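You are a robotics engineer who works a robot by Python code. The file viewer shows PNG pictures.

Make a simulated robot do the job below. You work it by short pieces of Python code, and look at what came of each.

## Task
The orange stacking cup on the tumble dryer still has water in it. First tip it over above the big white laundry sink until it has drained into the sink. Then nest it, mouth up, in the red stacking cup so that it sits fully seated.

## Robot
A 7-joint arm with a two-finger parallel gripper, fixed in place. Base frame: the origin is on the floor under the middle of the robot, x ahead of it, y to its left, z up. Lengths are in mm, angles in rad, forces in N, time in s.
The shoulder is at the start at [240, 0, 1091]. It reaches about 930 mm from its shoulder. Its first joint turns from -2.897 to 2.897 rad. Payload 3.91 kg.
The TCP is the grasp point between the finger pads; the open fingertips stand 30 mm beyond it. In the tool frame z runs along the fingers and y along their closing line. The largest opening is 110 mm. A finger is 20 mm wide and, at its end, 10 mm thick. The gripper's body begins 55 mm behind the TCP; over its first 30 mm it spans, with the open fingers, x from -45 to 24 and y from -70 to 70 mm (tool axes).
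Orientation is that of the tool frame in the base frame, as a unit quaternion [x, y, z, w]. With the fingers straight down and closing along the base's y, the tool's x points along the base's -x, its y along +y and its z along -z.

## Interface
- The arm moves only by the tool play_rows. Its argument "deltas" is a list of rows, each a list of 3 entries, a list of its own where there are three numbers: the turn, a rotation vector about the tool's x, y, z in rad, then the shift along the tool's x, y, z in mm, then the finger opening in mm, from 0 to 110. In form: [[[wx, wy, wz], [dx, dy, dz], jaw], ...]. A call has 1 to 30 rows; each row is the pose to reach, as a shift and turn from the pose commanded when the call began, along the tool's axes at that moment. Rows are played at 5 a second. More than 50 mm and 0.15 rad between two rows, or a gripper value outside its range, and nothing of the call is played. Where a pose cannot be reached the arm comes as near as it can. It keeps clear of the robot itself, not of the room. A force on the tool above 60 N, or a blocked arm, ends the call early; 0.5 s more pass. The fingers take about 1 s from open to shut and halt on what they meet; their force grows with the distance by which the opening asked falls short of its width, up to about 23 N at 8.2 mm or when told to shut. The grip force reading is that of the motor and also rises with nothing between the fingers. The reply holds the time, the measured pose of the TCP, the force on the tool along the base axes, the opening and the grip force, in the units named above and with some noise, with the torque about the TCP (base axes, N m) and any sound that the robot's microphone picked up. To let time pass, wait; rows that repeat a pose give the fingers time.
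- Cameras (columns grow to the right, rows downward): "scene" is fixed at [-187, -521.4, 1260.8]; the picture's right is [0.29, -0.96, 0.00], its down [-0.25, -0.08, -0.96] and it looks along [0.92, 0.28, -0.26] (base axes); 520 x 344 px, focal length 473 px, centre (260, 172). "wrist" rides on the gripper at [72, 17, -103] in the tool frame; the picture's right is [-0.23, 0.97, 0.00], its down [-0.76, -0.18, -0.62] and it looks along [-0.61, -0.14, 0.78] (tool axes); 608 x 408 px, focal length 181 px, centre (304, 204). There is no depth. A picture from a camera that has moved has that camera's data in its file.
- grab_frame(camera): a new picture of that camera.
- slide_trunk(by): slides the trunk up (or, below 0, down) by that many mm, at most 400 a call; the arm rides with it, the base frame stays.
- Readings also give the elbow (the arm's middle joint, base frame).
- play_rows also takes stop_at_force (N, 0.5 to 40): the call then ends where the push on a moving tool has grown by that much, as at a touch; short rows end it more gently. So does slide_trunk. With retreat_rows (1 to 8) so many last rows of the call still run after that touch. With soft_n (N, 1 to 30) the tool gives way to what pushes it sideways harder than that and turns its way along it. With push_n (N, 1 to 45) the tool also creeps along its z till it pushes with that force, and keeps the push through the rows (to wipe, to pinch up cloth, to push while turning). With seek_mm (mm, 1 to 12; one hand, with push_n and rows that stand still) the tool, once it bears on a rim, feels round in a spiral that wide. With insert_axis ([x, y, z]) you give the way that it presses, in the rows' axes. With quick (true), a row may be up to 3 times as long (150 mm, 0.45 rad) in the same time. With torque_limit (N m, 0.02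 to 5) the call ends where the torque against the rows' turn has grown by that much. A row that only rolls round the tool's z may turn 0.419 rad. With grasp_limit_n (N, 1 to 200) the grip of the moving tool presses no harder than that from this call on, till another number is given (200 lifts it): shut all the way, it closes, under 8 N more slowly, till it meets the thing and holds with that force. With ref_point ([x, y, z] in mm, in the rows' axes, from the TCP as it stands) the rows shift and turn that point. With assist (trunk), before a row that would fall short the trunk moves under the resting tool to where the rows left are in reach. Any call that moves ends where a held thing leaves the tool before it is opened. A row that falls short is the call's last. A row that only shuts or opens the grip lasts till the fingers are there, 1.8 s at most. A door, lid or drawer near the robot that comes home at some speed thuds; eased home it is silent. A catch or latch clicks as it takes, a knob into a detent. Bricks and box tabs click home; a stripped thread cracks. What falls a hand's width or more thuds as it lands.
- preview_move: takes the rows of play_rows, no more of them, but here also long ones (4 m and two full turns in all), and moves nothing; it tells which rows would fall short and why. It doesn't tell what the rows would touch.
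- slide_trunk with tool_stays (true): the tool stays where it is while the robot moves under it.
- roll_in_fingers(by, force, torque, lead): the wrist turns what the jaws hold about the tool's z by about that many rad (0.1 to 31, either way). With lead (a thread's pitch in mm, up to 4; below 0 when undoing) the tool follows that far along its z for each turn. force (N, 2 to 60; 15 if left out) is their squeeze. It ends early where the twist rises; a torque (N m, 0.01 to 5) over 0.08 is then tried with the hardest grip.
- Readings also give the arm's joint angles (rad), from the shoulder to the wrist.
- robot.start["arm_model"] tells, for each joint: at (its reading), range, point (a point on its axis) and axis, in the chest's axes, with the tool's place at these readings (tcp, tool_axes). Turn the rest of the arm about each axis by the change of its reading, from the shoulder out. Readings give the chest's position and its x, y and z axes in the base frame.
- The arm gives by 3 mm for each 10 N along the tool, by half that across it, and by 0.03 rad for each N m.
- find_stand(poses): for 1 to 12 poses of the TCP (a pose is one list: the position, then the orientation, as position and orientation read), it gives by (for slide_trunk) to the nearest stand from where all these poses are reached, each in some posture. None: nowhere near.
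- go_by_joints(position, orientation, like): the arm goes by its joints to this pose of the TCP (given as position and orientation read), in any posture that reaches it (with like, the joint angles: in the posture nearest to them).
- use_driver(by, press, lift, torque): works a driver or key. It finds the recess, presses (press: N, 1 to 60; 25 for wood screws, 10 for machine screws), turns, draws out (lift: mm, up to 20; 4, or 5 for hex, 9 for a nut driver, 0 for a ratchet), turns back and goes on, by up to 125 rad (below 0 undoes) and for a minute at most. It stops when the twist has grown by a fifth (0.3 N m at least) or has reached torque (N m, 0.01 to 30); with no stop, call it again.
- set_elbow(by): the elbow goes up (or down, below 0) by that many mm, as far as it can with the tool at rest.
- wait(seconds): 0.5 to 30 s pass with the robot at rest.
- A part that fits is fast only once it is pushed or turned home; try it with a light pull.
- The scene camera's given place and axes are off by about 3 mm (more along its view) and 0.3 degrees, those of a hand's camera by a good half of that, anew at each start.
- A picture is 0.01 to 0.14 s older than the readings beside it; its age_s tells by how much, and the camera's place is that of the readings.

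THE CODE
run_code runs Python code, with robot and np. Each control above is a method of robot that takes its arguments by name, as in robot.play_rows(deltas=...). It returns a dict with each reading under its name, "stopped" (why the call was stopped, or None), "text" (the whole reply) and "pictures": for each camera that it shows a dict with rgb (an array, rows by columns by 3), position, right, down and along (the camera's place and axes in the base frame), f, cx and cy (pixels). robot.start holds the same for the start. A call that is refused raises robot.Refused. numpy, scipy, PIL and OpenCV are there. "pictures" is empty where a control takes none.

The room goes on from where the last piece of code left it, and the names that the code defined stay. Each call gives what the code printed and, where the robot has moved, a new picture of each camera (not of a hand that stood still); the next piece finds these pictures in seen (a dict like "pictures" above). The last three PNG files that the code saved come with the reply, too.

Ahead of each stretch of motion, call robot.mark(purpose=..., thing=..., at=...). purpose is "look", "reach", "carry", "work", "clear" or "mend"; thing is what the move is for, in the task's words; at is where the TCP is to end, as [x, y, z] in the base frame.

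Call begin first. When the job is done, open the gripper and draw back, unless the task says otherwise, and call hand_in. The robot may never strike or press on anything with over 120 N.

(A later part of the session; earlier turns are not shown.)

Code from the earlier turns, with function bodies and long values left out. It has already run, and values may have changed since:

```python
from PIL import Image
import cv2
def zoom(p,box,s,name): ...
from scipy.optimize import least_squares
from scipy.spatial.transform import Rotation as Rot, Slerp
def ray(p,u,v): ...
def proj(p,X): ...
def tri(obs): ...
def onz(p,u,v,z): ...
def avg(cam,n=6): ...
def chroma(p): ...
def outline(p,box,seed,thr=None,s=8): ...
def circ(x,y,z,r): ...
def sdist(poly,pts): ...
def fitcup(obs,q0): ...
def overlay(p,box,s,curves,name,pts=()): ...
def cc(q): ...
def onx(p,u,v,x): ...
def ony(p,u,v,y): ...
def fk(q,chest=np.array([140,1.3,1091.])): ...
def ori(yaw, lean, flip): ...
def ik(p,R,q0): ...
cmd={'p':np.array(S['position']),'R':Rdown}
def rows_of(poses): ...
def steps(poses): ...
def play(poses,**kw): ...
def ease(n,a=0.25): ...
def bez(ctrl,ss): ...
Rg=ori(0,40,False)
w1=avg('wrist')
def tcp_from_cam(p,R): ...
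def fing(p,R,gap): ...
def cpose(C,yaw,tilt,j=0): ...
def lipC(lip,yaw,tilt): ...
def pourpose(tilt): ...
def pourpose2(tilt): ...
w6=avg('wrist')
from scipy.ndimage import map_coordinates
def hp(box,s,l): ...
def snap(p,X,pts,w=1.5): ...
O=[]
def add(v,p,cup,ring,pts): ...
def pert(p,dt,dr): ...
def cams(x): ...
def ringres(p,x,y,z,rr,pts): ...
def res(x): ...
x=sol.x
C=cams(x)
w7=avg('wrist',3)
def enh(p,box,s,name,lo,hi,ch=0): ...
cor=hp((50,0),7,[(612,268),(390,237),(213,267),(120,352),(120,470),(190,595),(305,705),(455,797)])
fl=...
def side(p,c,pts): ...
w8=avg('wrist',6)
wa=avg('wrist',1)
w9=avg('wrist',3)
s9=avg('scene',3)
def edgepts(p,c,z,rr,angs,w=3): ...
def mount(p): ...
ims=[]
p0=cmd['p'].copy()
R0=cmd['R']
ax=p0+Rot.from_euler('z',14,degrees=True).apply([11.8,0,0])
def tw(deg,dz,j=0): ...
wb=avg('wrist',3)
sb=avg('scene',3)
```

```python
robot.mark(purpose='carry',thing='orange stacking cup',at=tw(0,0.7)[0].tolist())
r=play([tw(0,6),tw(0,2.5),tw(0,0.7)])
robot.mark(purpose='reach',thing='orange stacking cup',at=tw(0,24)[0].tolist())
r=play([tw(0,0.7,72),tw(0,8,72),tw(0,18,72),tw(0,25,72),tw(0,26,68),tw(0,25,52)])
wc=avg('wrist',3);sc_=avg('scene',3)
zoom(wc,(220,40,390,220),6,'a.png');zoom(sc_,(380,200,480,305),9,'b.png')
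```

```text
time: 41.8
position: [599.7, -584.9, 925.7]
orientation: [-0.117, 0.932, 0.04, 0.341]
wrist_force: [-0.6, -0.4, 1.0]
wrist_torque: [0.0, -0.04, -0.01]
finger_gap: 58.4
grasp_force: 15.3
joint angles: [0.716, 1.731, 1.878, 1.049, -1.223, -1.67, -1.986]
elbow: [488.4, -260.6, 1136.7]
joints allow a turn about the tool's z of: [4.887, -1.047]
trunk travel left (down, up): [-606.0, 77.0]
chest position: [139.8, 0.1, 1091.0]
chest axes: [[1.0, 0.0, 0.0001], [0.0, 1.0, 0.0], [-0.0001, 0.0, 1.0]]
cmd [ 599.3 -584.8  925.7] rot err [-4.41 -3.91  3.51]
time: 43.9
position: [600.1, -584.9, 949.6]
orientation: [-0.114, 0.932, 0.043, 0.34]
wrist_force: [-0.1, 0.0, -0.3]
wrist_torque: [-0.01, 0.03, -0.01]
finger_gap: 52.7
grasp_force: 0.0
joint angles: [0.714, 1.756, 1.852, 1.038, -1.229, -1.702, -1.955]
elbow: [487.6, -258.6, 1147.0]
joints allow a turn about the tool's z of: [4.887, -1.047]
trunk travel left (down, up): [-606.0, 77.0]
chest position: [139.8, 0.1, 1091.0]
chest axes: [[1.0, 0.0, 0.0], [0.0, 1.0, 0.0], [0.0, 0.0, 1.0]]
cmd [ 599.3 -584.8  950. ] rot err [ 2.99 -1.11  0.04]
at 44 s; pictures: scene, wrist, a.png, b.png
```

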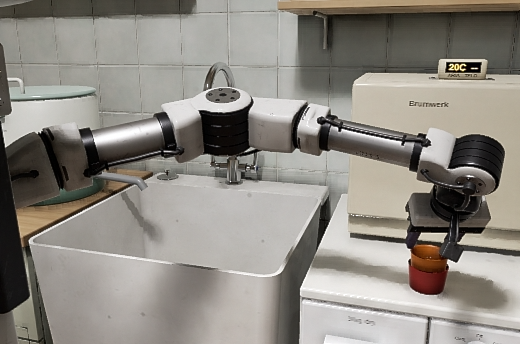

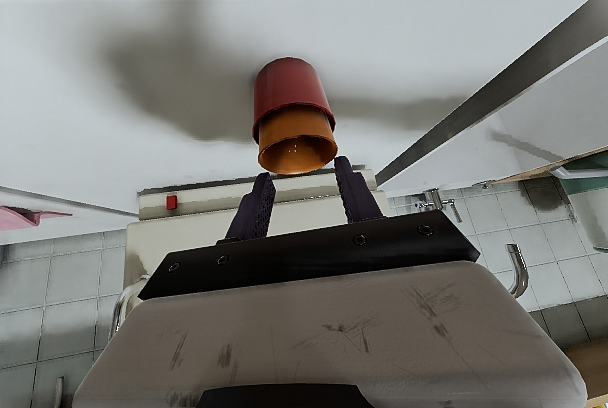

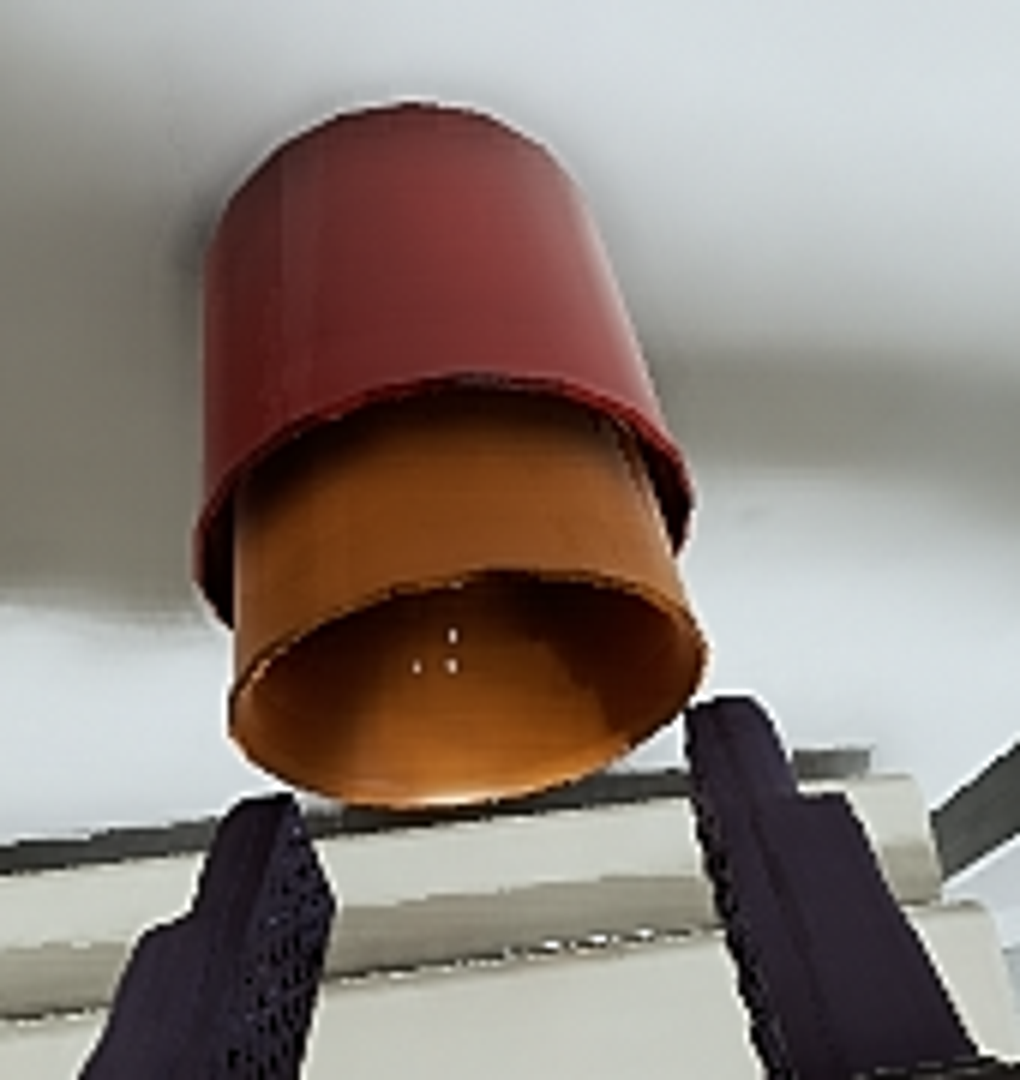

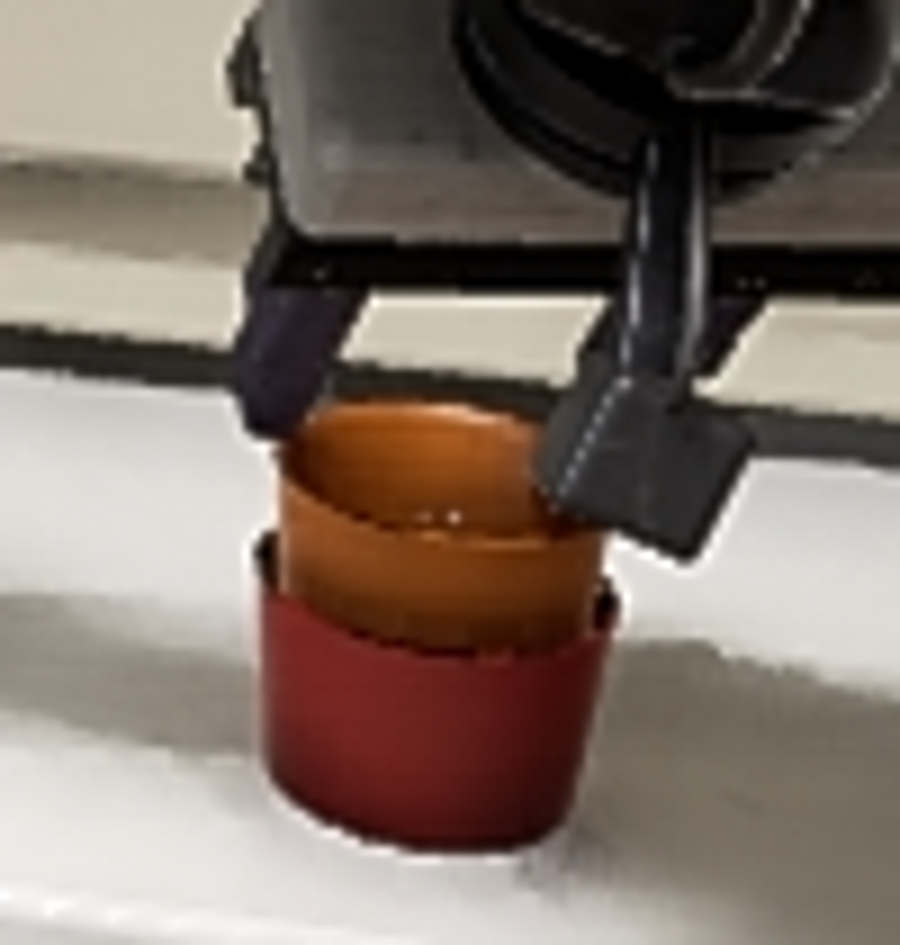

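```python
p=mount(wc)
rb=hp((220,40),6,[(222,222),(262,165),(300,132),(355,108),(420,102),(480,113),(530,140),(565,185)])
rr_=hp((220,40),6,[(195,535),(193,575),(205,603),(228,627),(680,552),(692,520),(690,478),(660,432),(470,372),(350,398),(250,455)])
orr=hp((220,40),6,[(230,712),(238,748),(285,785),(350,805),(430,808),(520,795),(600,765),(670,722),(708,660),(685,615),(500,567),(390,587),(290,637)])
a=least_squares(lambda y:np.r_[ringres(p,y[0],y[1],y[2],x[9],rb),ringres(p,y[0],y[1],y[2]+x[8],x[10],rr_)],[612,-582,850]).x
b=least_squares(lambda y:ringres(p,y[0],y[1],y[2],x[5],orr),[612,-582,913]).x
print('red base',a,'orange rim',b,'proud',b[2]-a[2]-x[8])
robot.mark(purpose='work',thing='orange stacking cup',at=tw(0,15)[0].tolist())
r=play([tw(0,z,52) for z in np.r_[21.5,np.arange(18,-7,-2.0)]],stop_at_force=30)
wd=avg('wrist',3);sd=avg('scene',3)
zoom(wd,(220,40,390,220),6,'a.png');zoom(sd,(380,200,480,305),9,'b.png')
```

```text
red base [ 610.52 -584.04  851.03] orange rim [ 610.08 -583.98  916.68] proud 22.532012462101818
time: 46.6
position: [598.7, -586.4, 944.5]
orientation: [-0.117, 0.93, 0.041, 0.346]
wrist_force: [0.4, 0.2, 6.9]
wrist_torque: [0.11, -0.03, 0.01]
finger_gap: 52.7
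grasp_force: 0.0
joint angles: [0.721, 1.752, 1.868, 1.038, -1.225, -1.693, -1.967]
elbow: [482.9, -259.8, 1145.7]
joints allow a turn about the tool's z of: [4.887, -1.047]
trunk travel left (down, up): [-606.0, 77.0]
chest position: [139.4, 0.6, 1090.7]
chest axes: [[1.0, 0.0, 0.0005], [0.0, 1.0, -0.0006], [-0.0005, 0.0006, 1.0]]
stopped in row 11: the force on the tool changed by as much as was asked; the commanded pose now lies on the row's line, as far along as the tool got
cmd [ 598.7 -586.4  944.5] rot err [0. 0. 0.]
at 47 s; pictures: scene, wrist, a.png, b.png
```

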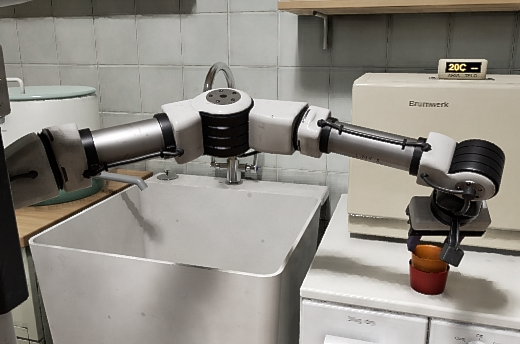

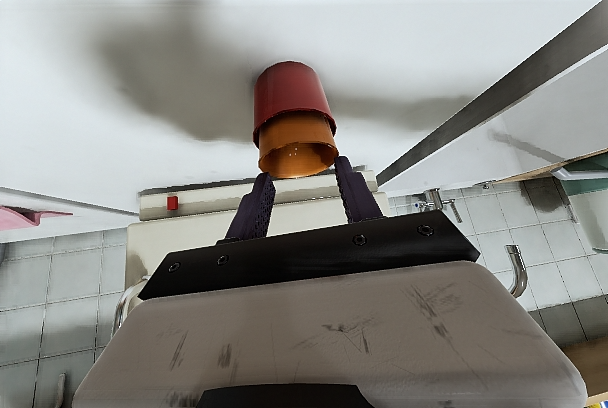

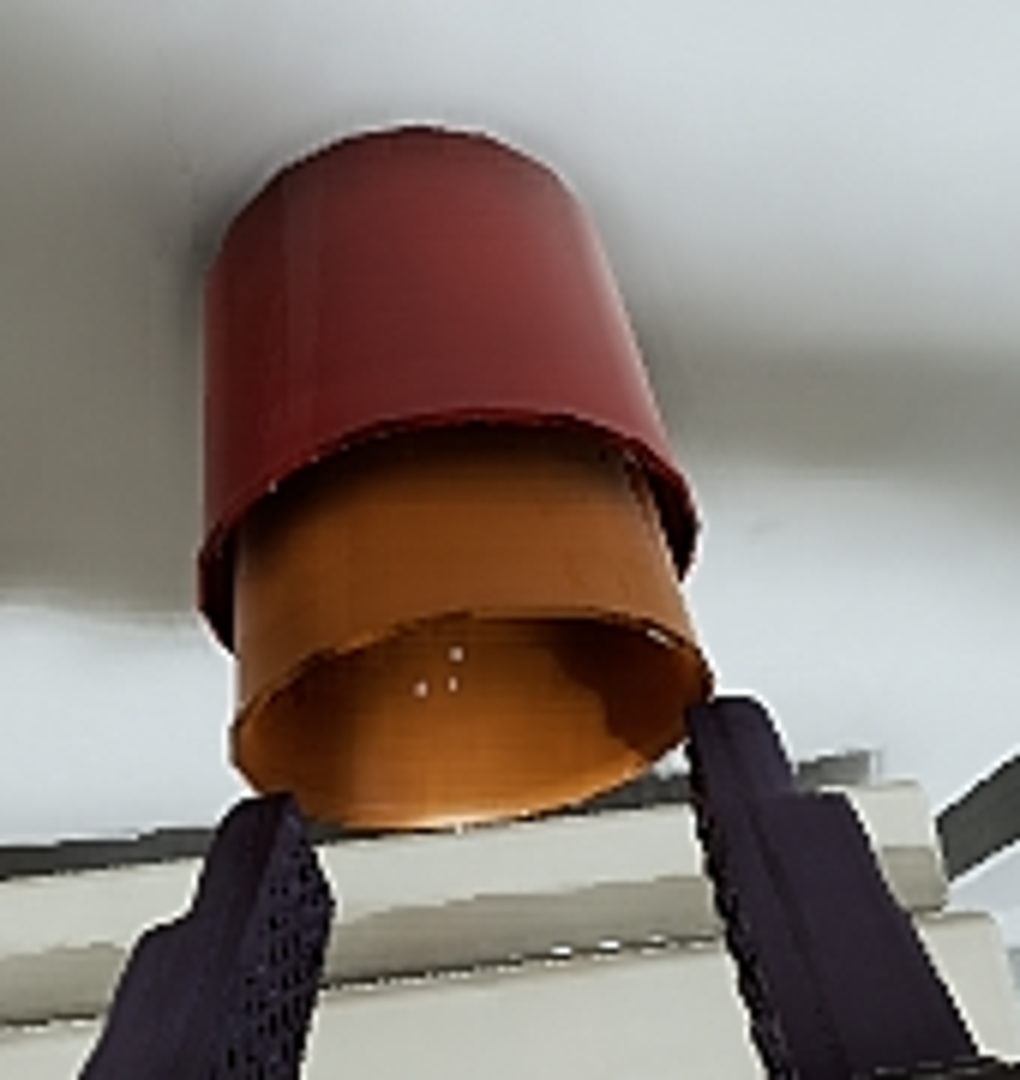

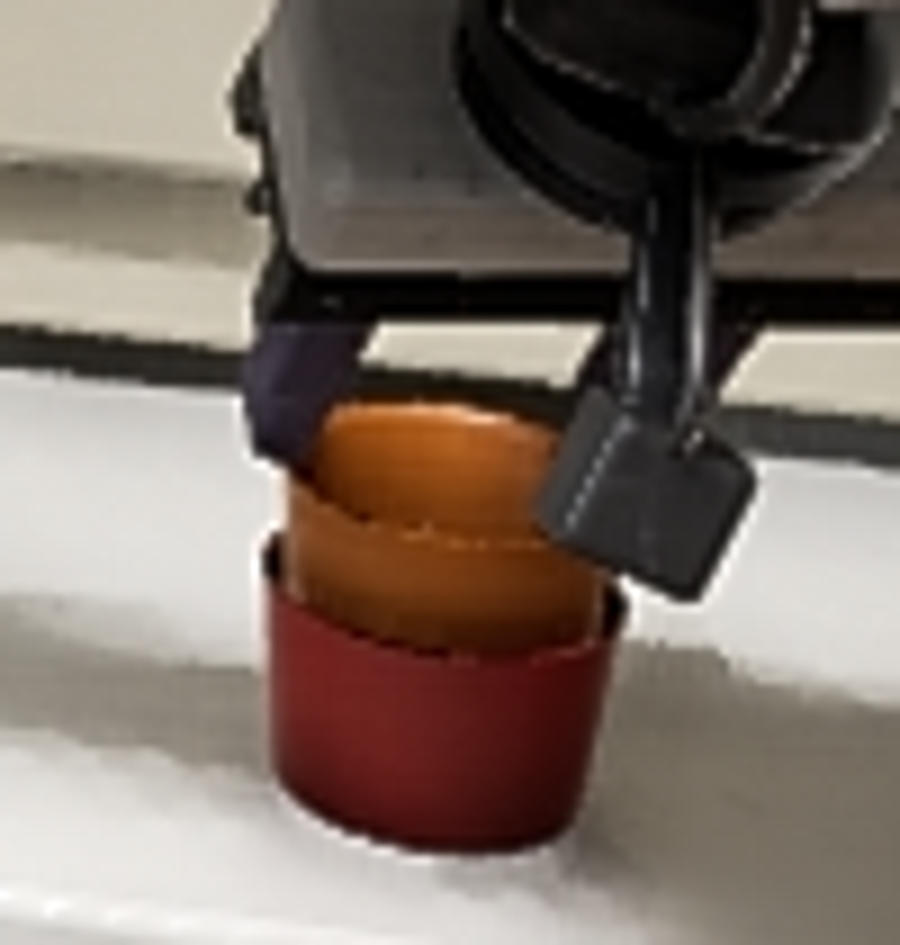

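```python
cw=C['w1']
# red pose from its rim corners alone (regular 20-gon)
def rc(y):
    an=np.radians(y[3]+18*np.arange(8));X=np.stack([y[0]+33.8*np.cos(an),y[1]+33.8*np.sin(an),y[2]+0*an],1)
    far=[o for o in O if o[0]=='w1' and o[1]=='R' and o[2]==1][0][3]
    return np.r_[(proj(cw,X)-cor).ravel(),ringres(cw,y[0],y[1],y[2],33.55,far)]
y=least_squares(rc,[612,-582,892.5,145]).x;print(y)
for rr in(23.5,24,24.5,25,25.5,26,26.5):
    s_=least_squares(lambda z:ringres(cw,y[0],y[1],z[0],rr,fl),[852]);print(rr,'depth',y[2]-s_.x,'rms %.2f'%np.sqrt(np.mean(s_.fun**2)))
a=w1['rgb'][0:145,50:240].astype(np.float32)@np.float32([0.3,0.59,0.11]);a=np.log(a+5);a=(a-cv2.GaussianBlur(a,(0,0),2))*600+128
Image.fromarray(cv2.resize(np.clip(a,0,255).astype(np.uint8),None,fx=7,fy=7,interpolation=cv2.INTER_CUBIC)).save('a.png')
zoom(w1,(60,25,130,110),14,'b.png')
```

```text
[ 612.   -582.33  892.87  145.68]
23.5 depth [36.73] rms 0.71
24 depth [37.32] rms 0.59
24.5 depth [37.92] rms 0.49
25 depth [38.51] rms 0.41
25.5 depth [39.09] rms 0.36
26 depth [39.67] rms 0.35
26.5 depth [40.25] rms 0.37
at 47 s; pictures: a.png, b.png
```

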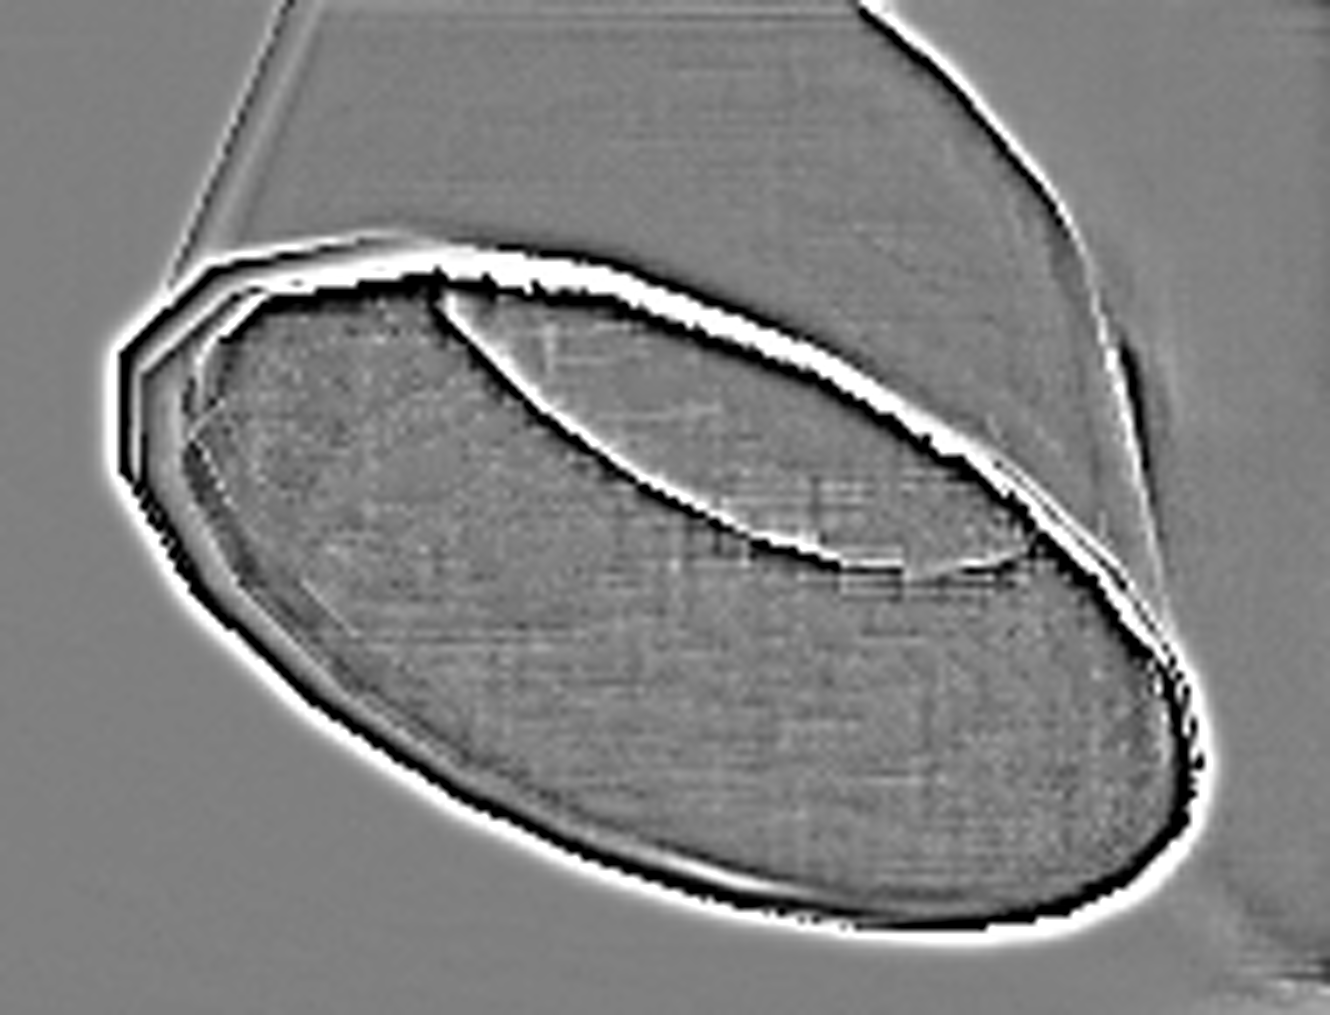

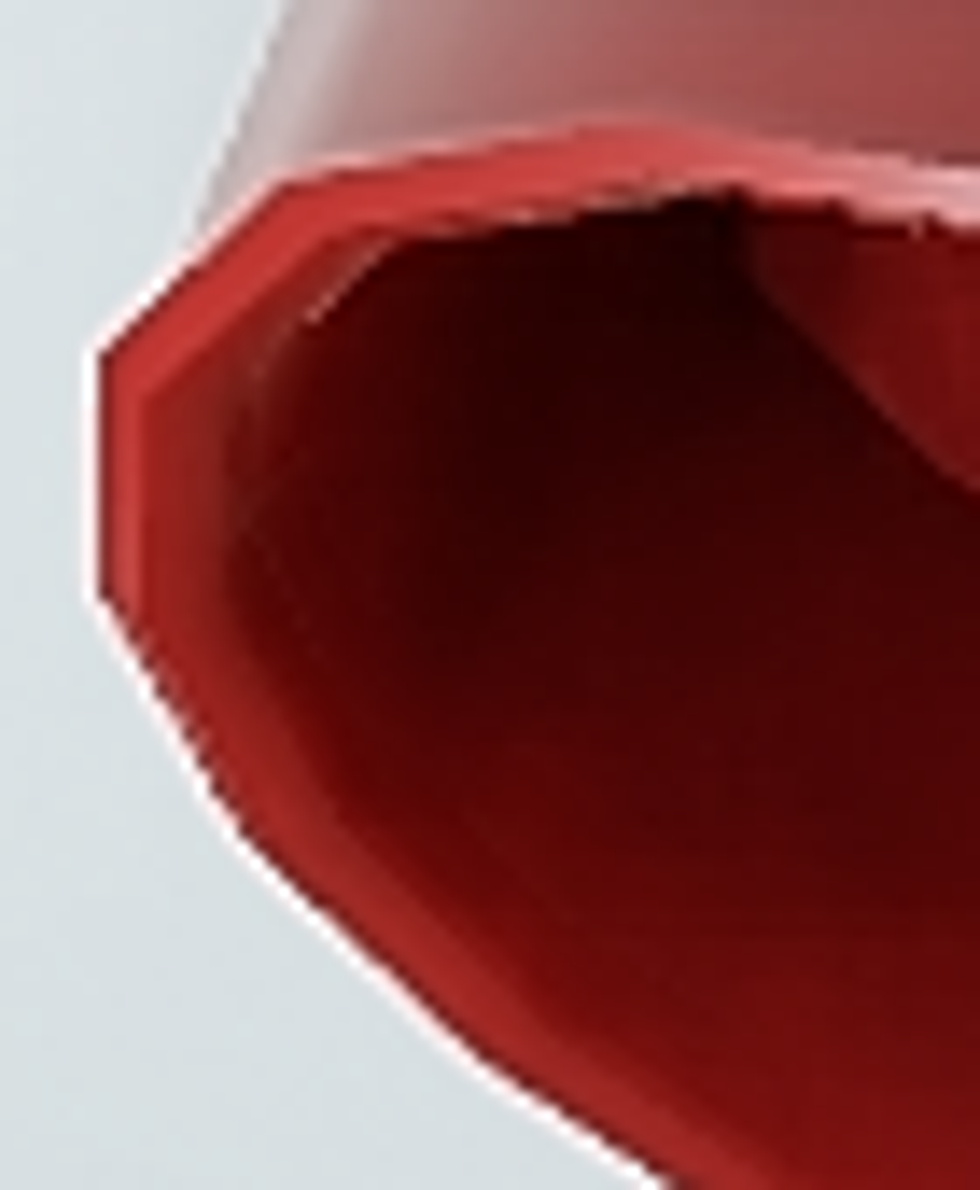

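```python
a=cmd['p'].copy();end=np.array([575,-535,1075.]);Re=ori(5,25,False)
robot.mark(purpose='clear',thing='orange stacking cup',at=end.tolist())
ss=ease(8,0.3);pts=bez([a,a+[0,0,70],end],ss);sl=Slerp([0,1],Rot.concatenate([cmd['R'],Re]))
out=[(p,sl(np.clip((s-0.15)/0.85,0,1)),52 if s<0.2 else 110) for p,s in zip(pts,ss)]
r=play(out)
we=avg('wrist',3);se=avg('scene',3)
u,v=proj(we,np.array([611,-585,890.]))[0].astype(int)
zoom(we,(u-45,max(0,v-45),u+45,v+45),10,'a.png');zoom(se,(330,200,490,320),7,'b.png')
```

```text
time: 48.4
position: [578.8, -533.6, 1074.6]
orientation: [-0.041, 0.977, 0.011, 0.209]
wrist_force: [-0.5, 0.4, 0.4]
wrist_torque: [0.01, 0.01, -0.01]
finger_gap: 109.8
grasp_force: 0.1
joint angles: [0.471, 1.93, 1.588, 1.265, -1.506, -1.765, -1.773]
elbow: [525.2, -184.7, 1214.5]
joints allow a turn about the tool's z of: [4.712, -1.222]
trunk travel left (down, up): [-606.0, 77.0]
chest position: [139.8, 0.1, 1090.6]
chest axes: [[1.0, 0.0, 0.0], [0.0, 1.0, 0.0], [0.0, 0.0, 1.0]]
cmd [ 575. -535. 1075.] rot err [ 3.08 14.98 -2.42]
at 48 s; pictures: scene, wrist, a.png, b.png
```

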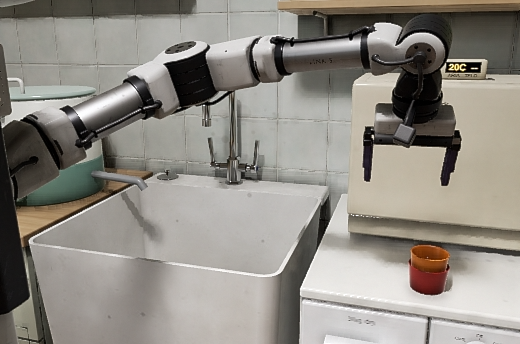

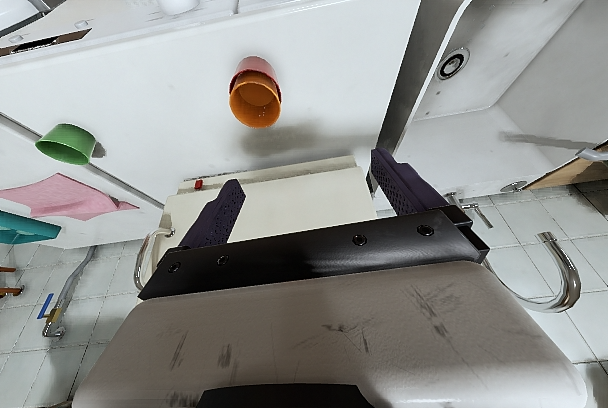

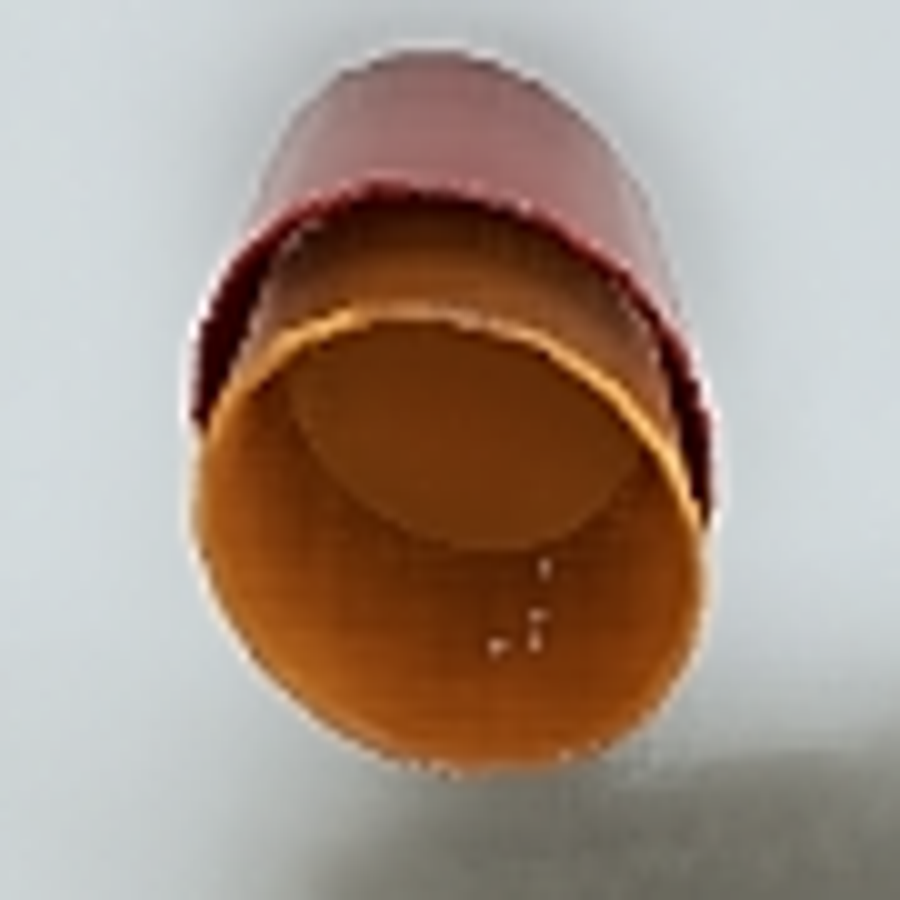

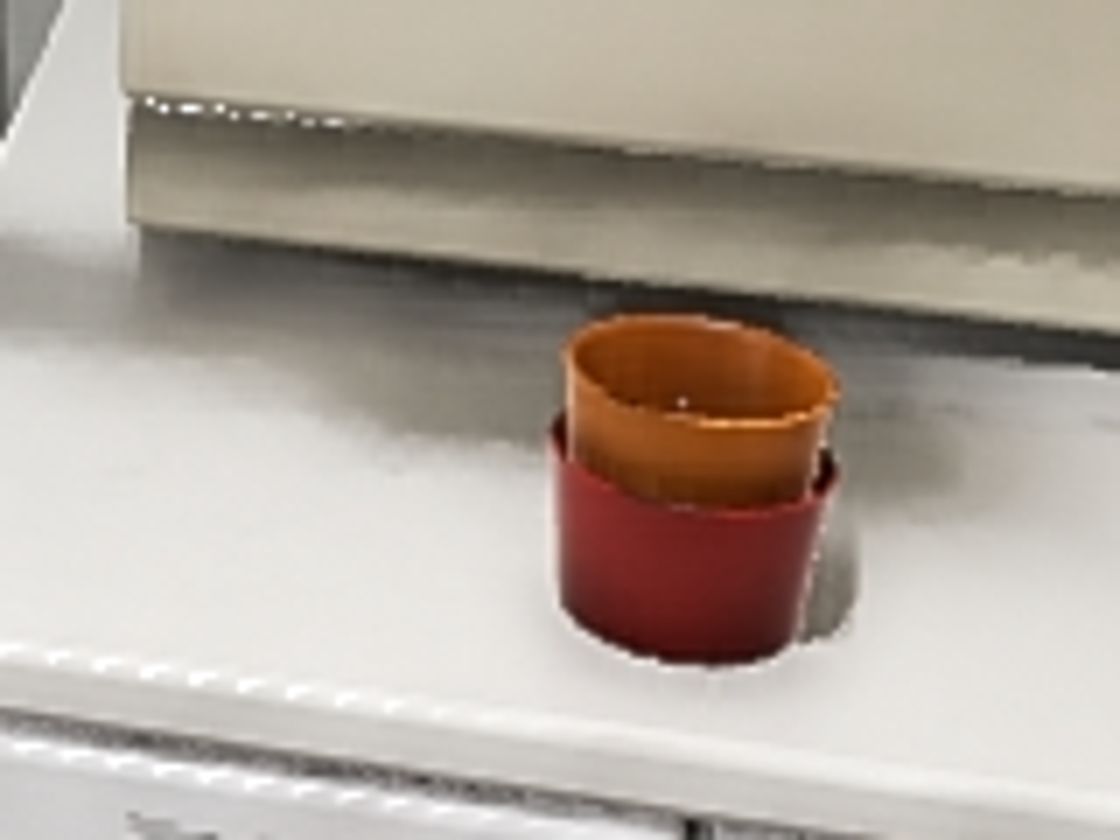

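Request:
hand_in()

```text
Handed in.
```

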